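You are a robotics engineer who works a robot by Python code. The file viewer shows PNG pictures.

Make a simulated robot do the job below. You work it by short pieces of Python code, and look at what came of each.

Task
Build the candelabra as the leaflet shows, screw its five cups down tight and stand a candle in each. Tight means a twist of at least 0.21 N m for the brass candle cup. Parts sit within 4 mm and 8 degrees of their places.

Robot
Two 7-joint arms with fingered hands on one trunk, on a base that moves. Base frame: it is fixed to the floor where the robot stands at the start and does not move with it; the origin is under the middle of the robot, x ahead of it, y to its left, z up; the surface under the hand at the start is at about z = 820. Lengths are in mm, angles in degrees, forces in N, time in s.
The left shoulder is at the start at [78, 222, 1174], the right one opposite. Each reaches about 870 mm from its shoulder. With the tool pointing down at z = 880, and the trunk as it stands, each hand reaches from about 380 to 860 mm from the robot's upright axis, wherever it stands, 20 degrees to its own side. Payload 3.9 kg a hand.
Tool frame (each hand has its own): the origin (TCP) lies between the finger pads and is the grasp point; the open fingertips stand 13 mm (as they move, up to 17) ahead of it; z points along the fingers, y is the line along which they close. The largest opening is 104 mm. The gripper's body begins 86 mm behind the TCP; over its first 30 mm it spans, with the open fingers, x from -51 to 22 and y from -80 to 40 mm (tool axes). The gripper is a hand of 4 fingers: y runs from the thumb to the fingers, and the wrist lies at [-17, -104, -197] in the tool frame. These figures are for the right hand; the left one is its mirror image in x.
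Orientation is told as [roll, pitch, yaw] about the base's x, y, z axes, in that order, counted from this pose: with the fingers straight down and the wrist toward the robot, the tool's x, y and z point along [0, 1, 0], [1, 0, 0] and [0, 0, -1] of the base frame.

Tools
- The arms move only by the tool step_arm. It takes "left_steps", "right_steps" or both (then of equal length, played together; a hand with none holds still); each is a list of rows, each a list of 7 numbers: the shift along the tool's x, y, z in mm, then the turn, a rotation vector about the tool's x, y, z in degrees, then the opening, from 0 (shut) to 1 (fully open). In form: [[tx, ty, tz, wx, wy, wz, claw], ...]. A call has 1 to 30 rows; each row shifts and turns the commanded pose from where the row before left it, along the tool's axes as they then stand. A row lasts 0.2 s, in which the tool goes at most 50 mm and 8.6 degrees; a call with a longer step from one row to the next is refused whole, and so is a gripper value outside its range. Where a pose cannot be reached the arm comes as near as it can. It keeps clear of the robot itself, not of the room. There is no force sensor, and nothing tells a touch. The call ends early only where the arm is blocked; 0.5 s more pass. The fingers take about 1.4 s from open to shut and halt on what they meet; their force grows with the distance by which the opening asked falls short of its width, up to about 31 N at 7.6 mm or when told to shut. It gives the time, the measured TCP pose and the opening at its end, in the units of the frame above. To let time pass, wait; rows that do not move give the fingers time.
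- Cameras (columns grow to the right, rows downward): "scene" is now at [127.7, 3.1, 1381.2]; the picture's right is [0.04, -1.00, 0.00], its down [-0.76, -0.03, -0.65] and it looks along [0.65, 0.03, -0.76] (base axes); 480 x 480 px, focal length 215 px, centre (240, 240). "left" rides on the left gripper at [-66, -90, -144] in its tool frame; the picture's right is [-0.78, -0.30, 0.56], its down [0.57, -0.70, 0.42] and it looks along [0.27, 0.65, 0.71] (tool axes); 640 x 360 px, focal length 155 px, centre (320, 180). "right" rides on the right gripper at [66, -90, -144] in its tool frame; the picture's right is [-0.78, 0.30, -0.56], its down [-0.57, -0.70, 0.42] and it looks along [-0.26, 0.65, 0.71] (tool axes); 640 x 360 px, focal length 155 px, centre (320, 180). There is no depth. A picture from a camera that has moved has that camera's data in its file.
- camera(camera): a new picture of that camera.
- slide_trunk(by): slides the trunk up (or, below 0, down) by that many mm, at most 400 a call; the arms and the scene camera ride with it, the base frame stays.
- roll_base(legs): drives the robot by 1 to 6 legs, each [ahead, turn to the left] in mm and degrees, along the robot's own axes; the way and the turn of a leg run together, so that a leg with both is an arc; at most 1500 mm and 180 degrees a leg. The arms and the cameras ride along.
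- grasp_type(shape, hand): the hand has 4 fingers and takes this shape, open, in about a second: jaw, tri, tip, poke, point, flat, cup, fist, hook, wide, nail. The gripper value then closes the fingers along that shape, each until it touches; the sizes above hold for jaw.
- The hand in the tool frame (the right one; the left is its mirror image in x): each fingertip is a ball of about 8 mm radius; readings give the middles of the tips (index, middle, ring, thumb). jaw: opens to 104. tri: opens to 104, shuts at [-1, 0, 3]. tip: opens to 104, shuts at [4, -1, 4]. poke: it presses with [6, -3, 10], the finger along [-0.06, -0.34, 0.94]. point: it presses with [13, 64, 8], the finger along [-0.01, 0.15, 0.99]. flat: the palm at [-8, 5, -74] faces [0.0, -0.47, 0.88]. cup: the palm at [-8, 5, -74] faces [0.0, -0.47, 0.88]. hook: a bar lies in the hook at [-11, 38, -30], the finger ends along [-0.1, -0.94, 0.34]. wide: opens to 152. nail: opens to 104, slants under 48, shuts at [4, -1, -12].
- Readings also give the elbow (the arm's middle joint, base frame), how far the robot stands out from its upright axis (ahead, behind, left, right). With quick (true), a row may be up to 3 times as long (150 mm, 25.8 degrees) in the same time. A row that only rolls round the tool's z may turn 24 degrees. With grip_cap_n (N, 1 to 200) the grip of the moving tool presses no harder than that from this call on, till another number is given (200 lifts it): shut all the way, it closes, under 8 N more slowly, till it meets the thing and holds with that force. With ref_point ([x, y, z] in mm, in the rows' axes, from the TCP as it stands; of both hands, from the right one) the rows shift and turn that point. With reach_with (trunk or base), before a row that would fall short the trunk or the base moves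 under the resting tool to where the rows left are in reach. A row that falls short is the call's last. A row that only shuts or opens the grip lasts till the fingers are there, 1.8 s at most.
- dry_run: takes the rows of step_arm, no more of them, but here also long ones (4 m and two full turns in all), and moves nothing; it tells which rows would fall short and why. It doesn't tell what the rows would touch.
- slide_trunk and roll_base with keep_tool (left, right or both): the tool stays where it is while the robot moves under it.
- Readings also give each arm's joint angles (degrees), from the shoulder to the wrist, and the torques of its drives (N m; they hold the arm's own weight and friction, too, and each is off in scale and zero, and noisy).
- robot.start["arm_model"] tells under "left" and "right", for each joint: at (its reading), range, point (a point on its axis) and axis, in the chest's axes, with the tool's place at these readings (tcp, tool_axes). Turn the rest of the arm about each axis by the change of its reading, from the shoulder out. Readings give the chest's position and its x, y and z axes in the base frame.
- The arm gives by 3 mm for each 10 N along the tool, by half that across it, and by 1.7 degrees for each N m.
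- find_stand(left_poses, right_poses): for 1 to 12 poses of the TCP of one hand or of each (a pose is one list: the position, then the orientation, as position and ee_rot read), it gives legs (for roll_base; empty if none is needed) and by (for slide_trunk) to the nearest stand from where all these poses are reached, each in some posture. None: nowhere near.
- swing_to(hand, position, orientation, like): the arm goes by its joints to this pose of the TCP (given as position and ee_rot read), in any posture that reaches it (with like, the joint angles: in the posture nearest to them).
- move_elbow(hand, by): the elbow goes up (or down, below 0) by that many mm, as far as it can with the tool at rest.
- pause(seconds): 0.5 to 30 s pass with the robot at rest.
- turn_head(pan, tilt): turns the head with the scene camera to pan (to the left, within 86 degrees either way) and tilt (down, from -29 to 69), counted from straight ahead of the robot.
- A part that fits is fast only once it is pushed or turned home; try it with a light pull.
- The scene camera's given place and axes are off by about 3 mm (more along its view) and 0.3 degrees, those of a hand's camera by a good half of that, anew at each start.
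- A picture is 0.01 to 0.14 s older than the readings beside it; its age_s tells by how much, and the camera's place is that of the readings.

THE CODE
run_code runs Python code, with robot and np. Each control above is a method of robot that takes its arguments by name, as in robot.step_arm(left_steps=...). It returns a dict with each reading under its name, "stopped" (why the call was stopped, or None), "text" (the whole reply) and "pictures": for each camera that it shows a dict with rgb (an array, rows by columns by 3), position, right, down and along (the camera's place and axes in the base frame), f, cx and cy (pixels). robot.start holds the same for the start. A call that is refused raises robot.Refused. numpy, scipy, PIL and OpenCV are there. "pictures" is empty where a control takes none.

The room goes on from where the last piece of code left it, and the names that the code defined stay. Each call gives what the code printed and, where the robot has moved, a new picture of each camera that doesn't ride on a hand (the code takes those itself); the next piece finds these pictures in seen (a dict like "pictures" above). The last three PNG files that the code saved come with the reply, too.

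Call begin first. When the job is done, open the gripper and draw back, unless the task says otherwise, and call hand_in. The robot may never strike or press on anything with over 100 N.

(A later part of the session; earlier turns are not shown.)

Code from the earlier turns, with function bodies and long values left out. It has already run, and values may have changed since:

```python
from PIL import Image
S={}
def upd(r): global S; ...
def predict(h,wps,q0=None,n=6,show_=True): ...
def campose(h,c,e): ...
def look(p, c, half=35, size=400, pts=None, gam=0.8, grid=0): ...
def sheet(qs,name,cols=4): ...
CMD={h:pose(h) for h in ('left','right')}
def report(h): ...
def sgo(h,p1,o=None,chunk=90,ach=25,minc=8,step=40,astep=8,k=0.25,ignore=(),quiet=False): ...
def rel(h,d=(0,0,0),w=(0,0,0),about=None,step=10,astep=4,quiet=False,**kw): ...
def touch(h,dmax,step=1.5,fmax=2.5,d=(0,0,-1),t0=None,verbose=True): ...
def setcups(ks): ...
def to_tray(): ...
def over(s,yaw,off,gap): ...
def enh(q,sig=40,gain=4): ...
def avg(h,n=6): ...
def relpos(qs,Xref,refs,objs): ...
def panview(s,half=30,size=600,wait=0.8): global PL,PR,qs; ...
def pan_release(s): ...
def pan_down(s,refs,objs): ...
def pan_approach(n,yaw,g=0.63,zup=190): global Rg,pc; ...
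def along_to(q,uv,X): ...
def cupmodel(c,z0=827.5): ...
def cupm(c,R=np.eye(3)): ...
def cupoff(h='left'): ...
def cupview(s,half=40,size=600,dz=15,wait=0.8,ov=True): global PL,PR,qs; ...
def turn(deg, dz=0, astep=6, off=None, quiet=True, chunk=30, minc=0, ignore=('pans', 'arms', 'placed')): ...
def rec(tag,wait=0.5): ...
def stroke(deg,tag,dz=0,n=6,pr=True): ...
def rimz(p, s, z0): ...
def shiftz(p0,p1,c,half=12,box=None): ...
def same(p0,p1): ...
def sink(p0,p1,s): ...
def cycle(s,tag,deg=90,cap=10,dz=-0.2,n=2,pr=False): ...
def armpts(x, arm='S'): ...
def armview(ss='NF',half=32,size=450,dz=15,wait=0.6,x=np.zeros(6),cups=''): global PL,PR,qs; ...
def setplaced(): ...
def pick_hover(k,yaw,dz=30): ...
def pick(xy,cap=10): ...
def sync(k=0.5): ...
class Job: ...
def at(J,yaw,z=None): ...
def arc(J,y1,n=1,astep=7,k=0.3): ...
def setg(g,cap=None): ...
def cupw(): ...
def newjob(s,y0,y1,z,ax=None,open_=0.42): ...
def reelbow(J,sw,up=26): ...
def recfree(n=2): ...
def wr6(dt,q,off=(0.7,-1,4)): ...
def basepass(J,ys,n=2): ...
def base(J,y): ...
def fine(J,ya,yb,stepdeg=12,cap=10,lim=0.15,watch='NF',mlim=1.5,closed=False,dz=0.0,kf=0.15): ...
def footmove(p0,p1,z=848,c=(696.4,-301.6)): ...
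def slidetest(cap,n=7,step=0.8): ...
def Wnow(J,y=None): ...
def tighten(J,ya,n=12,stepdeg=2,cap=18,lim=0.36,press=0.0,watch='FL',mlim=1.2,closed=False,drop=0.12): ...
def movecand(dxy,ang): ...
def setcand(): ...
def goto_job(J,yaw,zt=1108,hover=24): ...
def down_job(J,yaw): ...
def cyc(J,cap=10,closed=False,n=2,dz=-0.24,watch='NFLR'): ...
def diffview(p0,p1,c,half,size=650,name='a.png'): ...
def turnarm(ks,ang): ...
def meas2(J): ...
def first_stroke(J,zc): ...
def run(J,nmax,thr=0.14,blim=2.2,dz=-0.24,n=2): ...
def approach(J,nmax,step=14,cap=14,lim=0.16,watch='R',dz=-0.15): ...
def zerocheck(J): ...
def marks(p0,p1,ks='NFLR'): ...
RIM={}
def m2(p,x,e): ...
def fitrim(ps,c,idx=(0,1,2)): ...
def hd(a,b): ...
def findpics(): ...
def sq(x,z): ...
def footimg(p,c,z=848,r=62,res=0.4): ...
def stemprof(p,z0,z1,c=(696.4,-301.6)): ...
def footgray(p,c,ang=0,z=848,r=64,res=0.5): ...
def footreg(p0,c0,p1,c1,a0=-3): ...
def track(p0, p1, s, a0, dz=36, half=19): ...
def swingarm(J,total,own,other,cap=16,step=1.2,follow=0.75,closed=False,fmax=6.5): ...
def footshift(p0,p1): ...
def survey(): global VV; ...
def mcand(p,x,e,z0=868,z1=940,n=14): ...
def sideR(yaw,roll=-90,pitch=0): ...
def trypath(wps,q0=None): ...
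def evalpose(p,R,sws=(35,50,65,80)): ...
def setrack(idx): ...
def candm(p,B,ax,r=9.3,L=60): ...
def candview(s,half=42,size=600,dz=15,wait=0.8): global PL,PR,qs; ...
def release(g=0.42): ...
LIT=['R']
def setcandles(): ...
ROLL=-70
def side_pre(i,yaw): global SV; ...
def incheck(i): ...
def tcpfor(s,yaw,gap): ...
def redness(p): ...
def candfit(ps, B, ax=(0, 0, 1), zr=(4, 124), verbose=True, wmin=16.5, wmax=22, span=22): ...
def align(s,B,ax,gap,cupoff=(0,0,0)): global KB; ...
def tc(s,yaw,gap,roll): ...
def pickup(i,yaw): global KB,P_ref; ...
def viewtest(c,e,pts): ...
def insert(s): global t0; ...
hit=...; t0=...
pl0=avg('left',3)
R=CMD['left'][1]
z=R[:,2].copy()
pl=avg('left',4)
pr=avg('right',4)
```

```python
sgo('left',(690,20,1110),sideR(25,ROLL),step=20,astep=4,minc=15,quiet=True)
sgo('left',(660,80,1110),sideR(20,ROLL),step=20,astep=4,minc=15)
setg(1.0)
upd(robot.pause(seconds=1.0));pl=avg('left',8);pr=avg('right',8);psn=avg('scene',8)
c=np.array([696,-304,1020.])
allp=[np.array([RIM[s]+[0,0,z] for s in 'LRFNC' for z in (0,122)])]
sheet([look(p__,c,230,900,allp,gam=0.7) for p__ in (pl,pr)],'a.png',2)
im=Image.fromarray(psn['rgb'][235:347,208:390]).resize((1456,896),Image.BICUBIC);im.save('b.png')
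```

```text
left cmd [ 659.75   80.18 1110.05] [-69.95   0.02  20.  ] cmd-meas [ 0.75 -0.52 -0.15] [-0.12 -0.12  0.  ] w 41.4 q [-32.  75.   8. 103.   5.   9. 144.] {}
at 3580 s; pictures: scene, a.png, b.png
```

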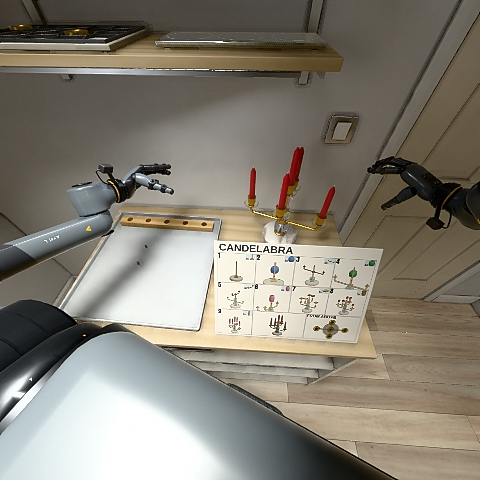

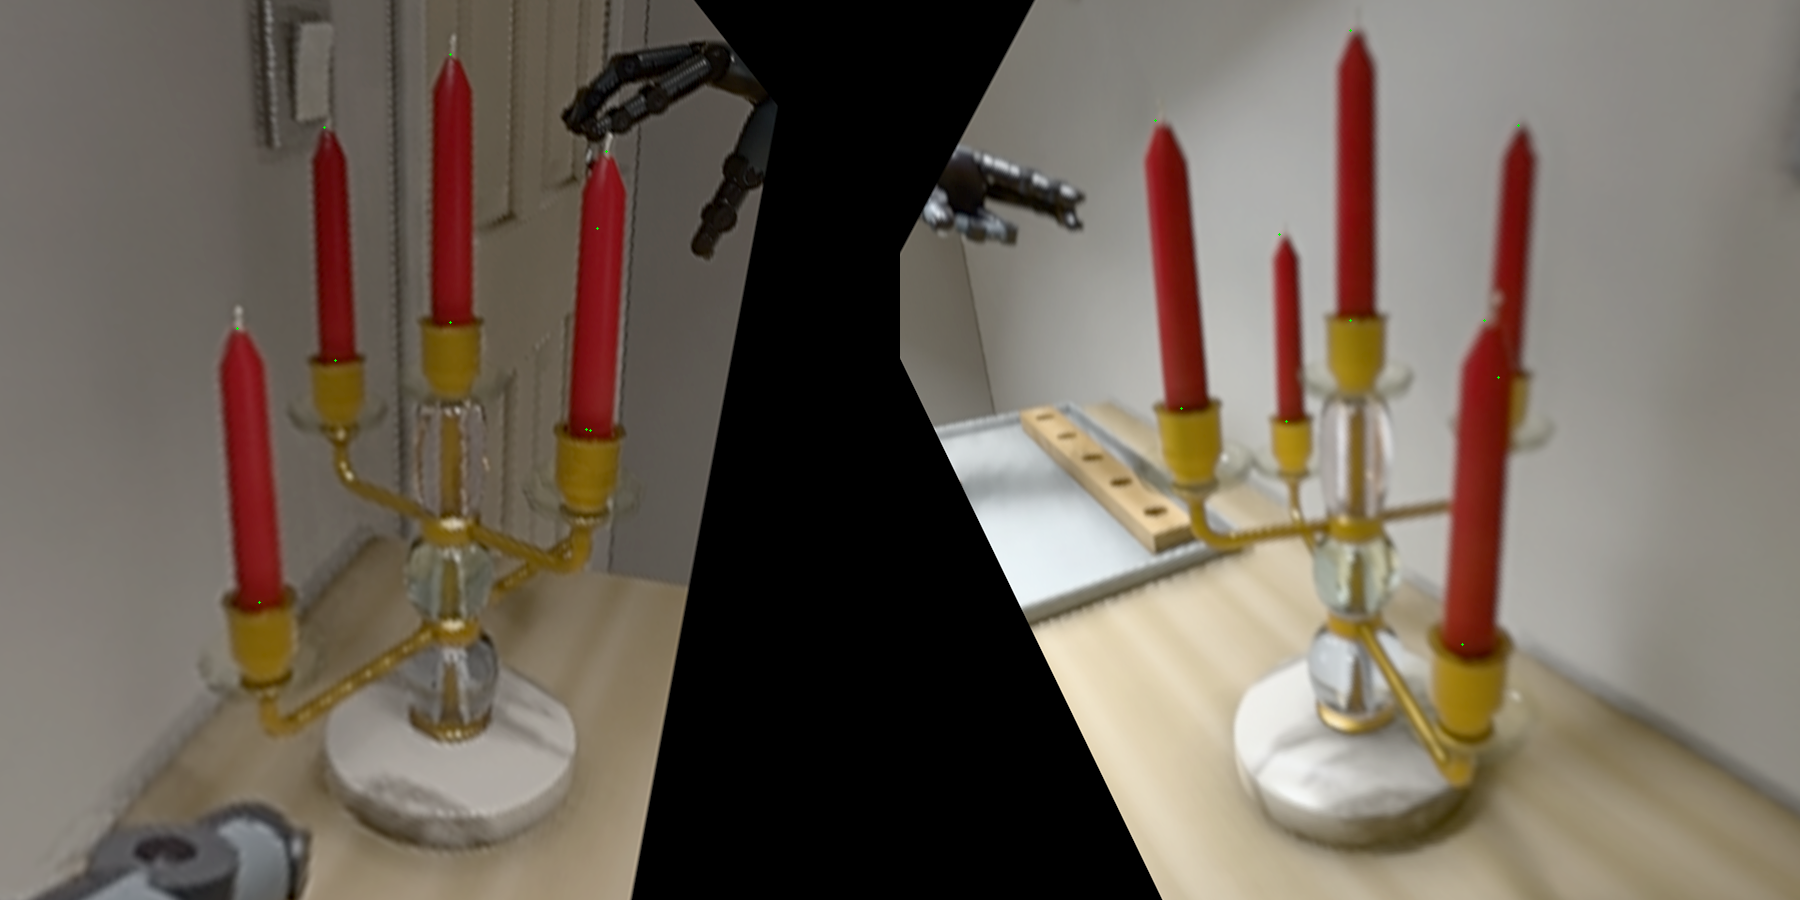

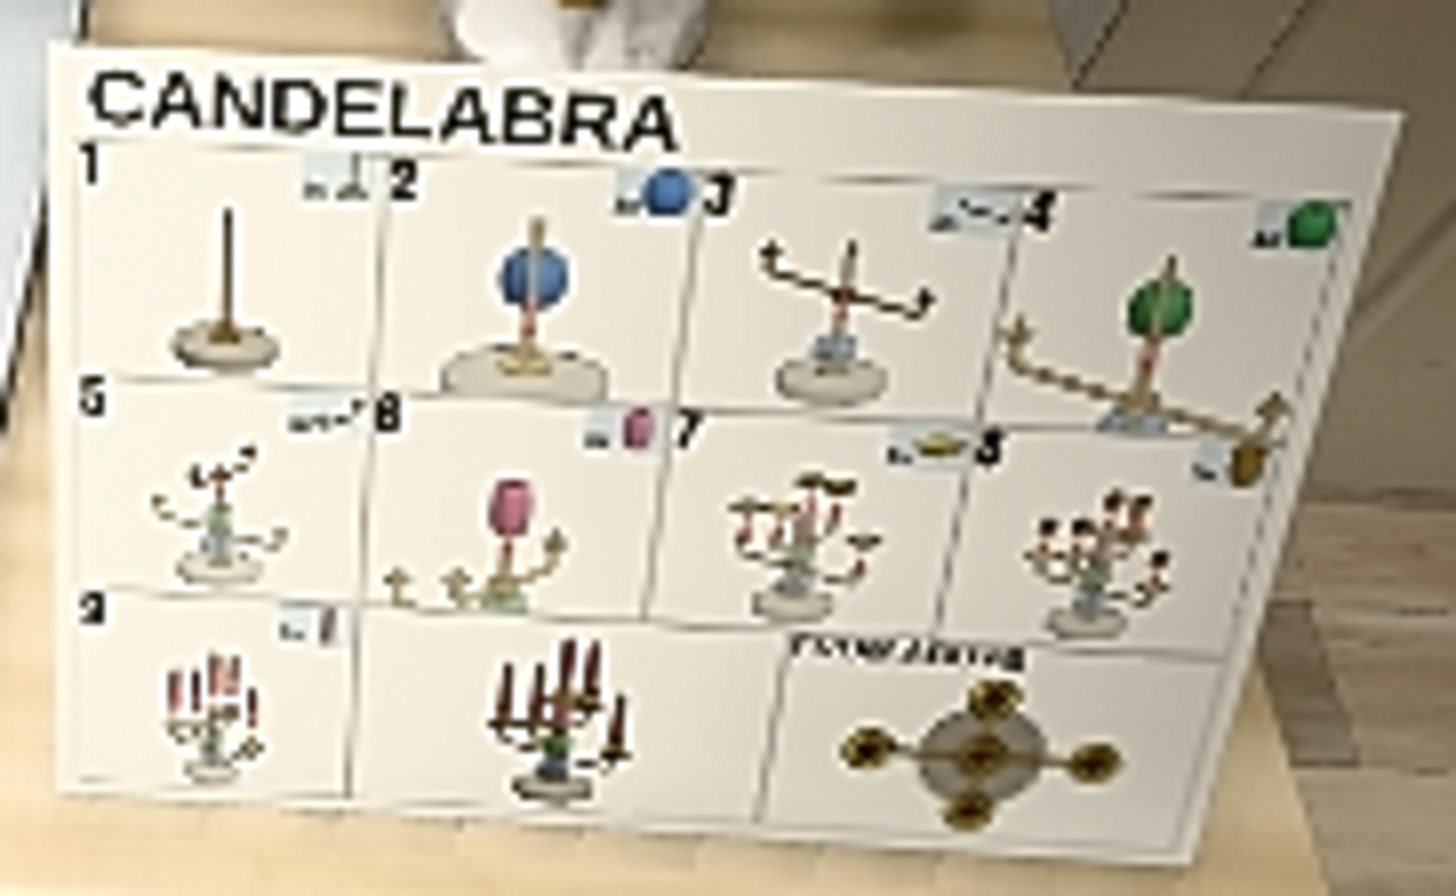

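```python
t,R=campose('right',(410,-630,1190),(0,-43,26))
predict('right',[(t,R)]);predict('left',[((610,170,1120),sideR(30,ROLL))])
sgo('right',t,R,step=15,astep=3,minc=40)
sgo('left',(610,170,1120),sideR(30,ROLL),step=20,astep=4,minc=30)
upd(robot.pause(seconds=1.0));s0=avg('scene',6)
upd(robot.pause(seconds=10.0));pl=avg('left',8);pr=avg('right',8);s1=avg('scene',8)
sheet([look(p__,c+[0,0,10],235,640,allp,gam=0.7) for p__ in (pl,s1,pr)],'a.png',3)
d=np.abs(s1['rgb'].astype(float)-s0['rgb'])[135:245,235:345].mean(2);print('scene diff max/mean',d.max().round(1),d.mean().round(2),S['left_grip_width'],S['right_grip_width'])
```

```text
[ 586.36 -617.41 1146.06] True [ 42.  57. -28.  84. 118. -34. -49.] {}
   [ 610.  170. 1120.] True [-52.  66.  26. 108.   3.   9. 145.] {}
right cmd [ 586.55 -617.51 1146.12] [ -0.07 -43.05  26.15] cmd-meas [-0.55  0.29 -0.18] [ 0.08  0.21 -0.3 ] w 103.0 q [ 42.  57. -27.  83. 118. -35. -50.] {}
left cmd [ 610.2   169.88 1119.9 ] [-69.95  -0.02  30.  ] cmd-meas [-0.6   0.38  0.3 ] [-0.17 -0.01 -0.  ] w 103.4 q [-52.  66.  25. 108.   4.   8. 143.] {}
scene diff max/mean 115.7 0.62 103.4 103.0
at 3595 s; pictures: scene, a.png
```

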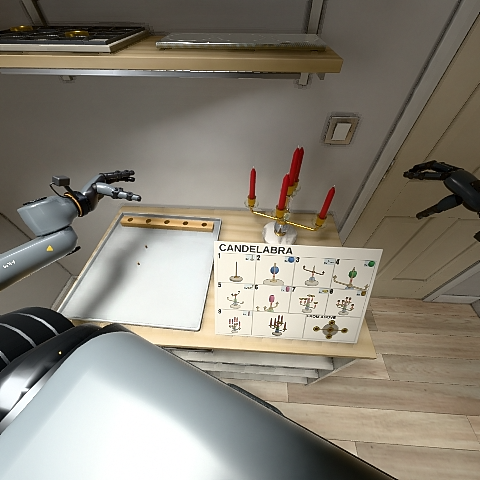

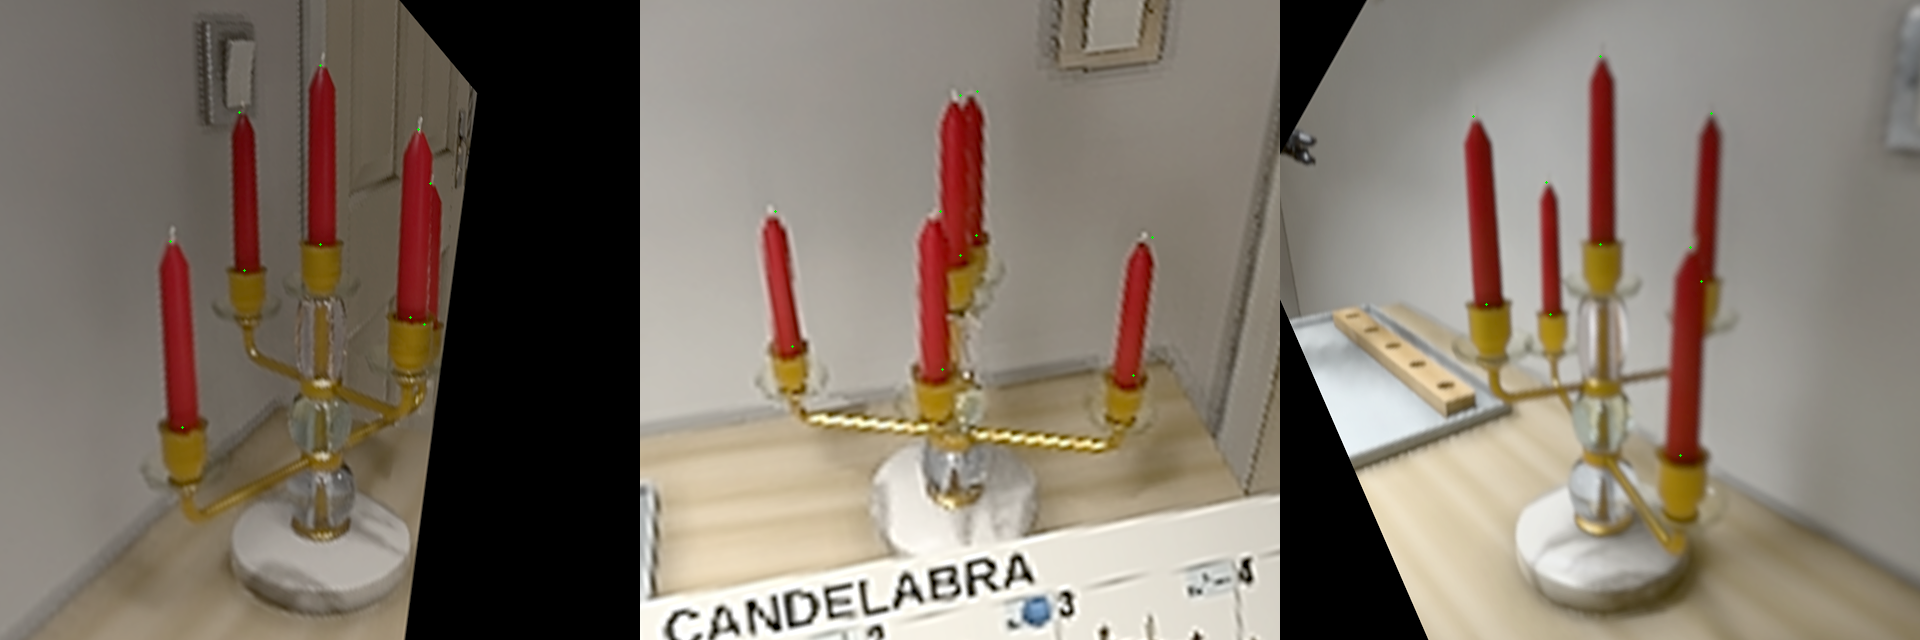

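```python
ys,xs=np.where(d>12);print([(int(x+235),int(y+135),int(d[y,x])) for x,y in zip(xs,ys)])
upd(robot.pause(seconds=10.0));s2=avg('scene',8);pl2=avg('left',8);pr2=avg('right',8)
d2=np.abs(s2['rgb'].astype(float)-s1['rgb'])[135:245,235:345].mean(2);ys,xs=np.where(d2>12);print([(int(x+235),int(y+135),int(d2[y,x])) for x,y in zip(xs,ys)])
for a_,b_ in ((pl,pl2),(pr,pr2)):
    dd=np.abs(a_['rgb'].astype(float)-b_['rgb']).mean(2);ys,xs=np.where(dd>12);print(len(xs),[(int(x),int(y),int(dd[y,x])) for x,y in zip(xs,ys)][:30])
ims=[np.array(Image.fromarray(s_['rgb'][135:245,235:345]).resize((550,550),Image.NEAREST)) for s_ in (s0,s1,s2)]
sheet(ims,'a.png',3)
```

```text
[(302, 147, 16), (287, 172, 16), (296, 172, 20), (255, 182, 16), (291, 195, 16), (289, 201, 12), (287, 209, 115), (260, 212, 13), (265, 212, 19), (285, 213, 44), (291, 213, 21), (292, 213, 15), (330, 213, 15), (254, 214, 13), (285, 214, 36), (332, 214, 14), (284, 215, 21), (277, 218, 25), (284, 218, 13), (319, 218, 13), (317, 226, 18), (311, 230, 12), (314, 230, 12), (315, 230, 15), (283, 233, 17), (297, 244, 14)]
[(331, 136, 13), (331, 137, 16), (335, 140, 16), (262, 210, 15), (257, 211, 13), (265, 212, 14), (291, 213, 14), (254, 214, 15), (332, 214, 17), (344, 221, 13), (340, 227, 15), (294, 244, 13)]
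14 [(573, 170, 13), (409, 272, 14), (70, 275, 18), (34, 287, 16), (35, 290, 17), (8, 297, 18), (468, 307, 17), (560, 340, 21), (591, 353, 14), (592, 353, 12), (593, 353, 21), (594, 353, 17), (593, 354, 16), (594, 354, 12)]
7 [(3, 151, 13), (4, 151, 12), (3, 152, 14), (4, 152, 14), (23, 153, 12), (22, 154, 13), (23, 154, 13)]
at 3605 s; pictures: scene, a.png
```

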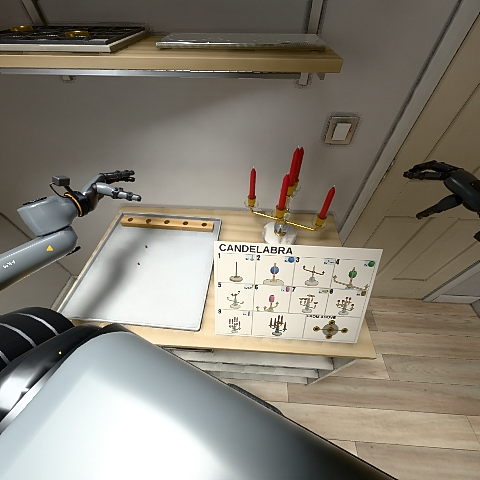

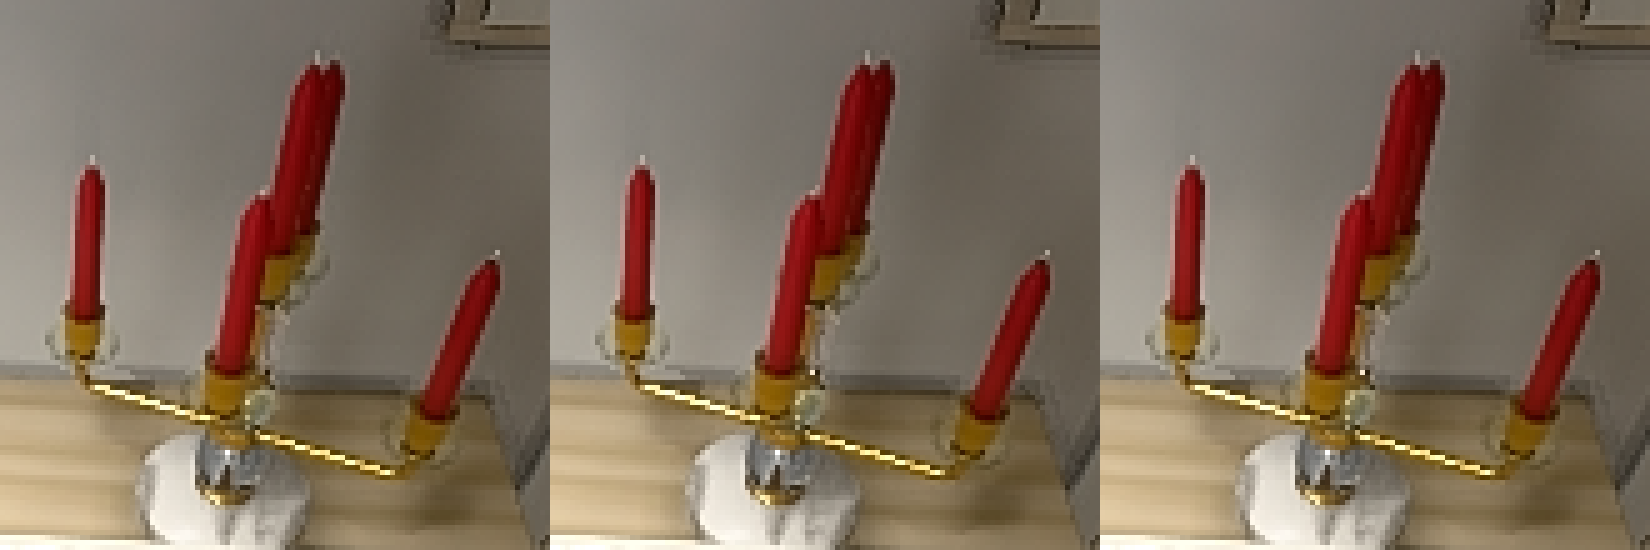

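Request:
hand_in()

```text
Handed in.
```

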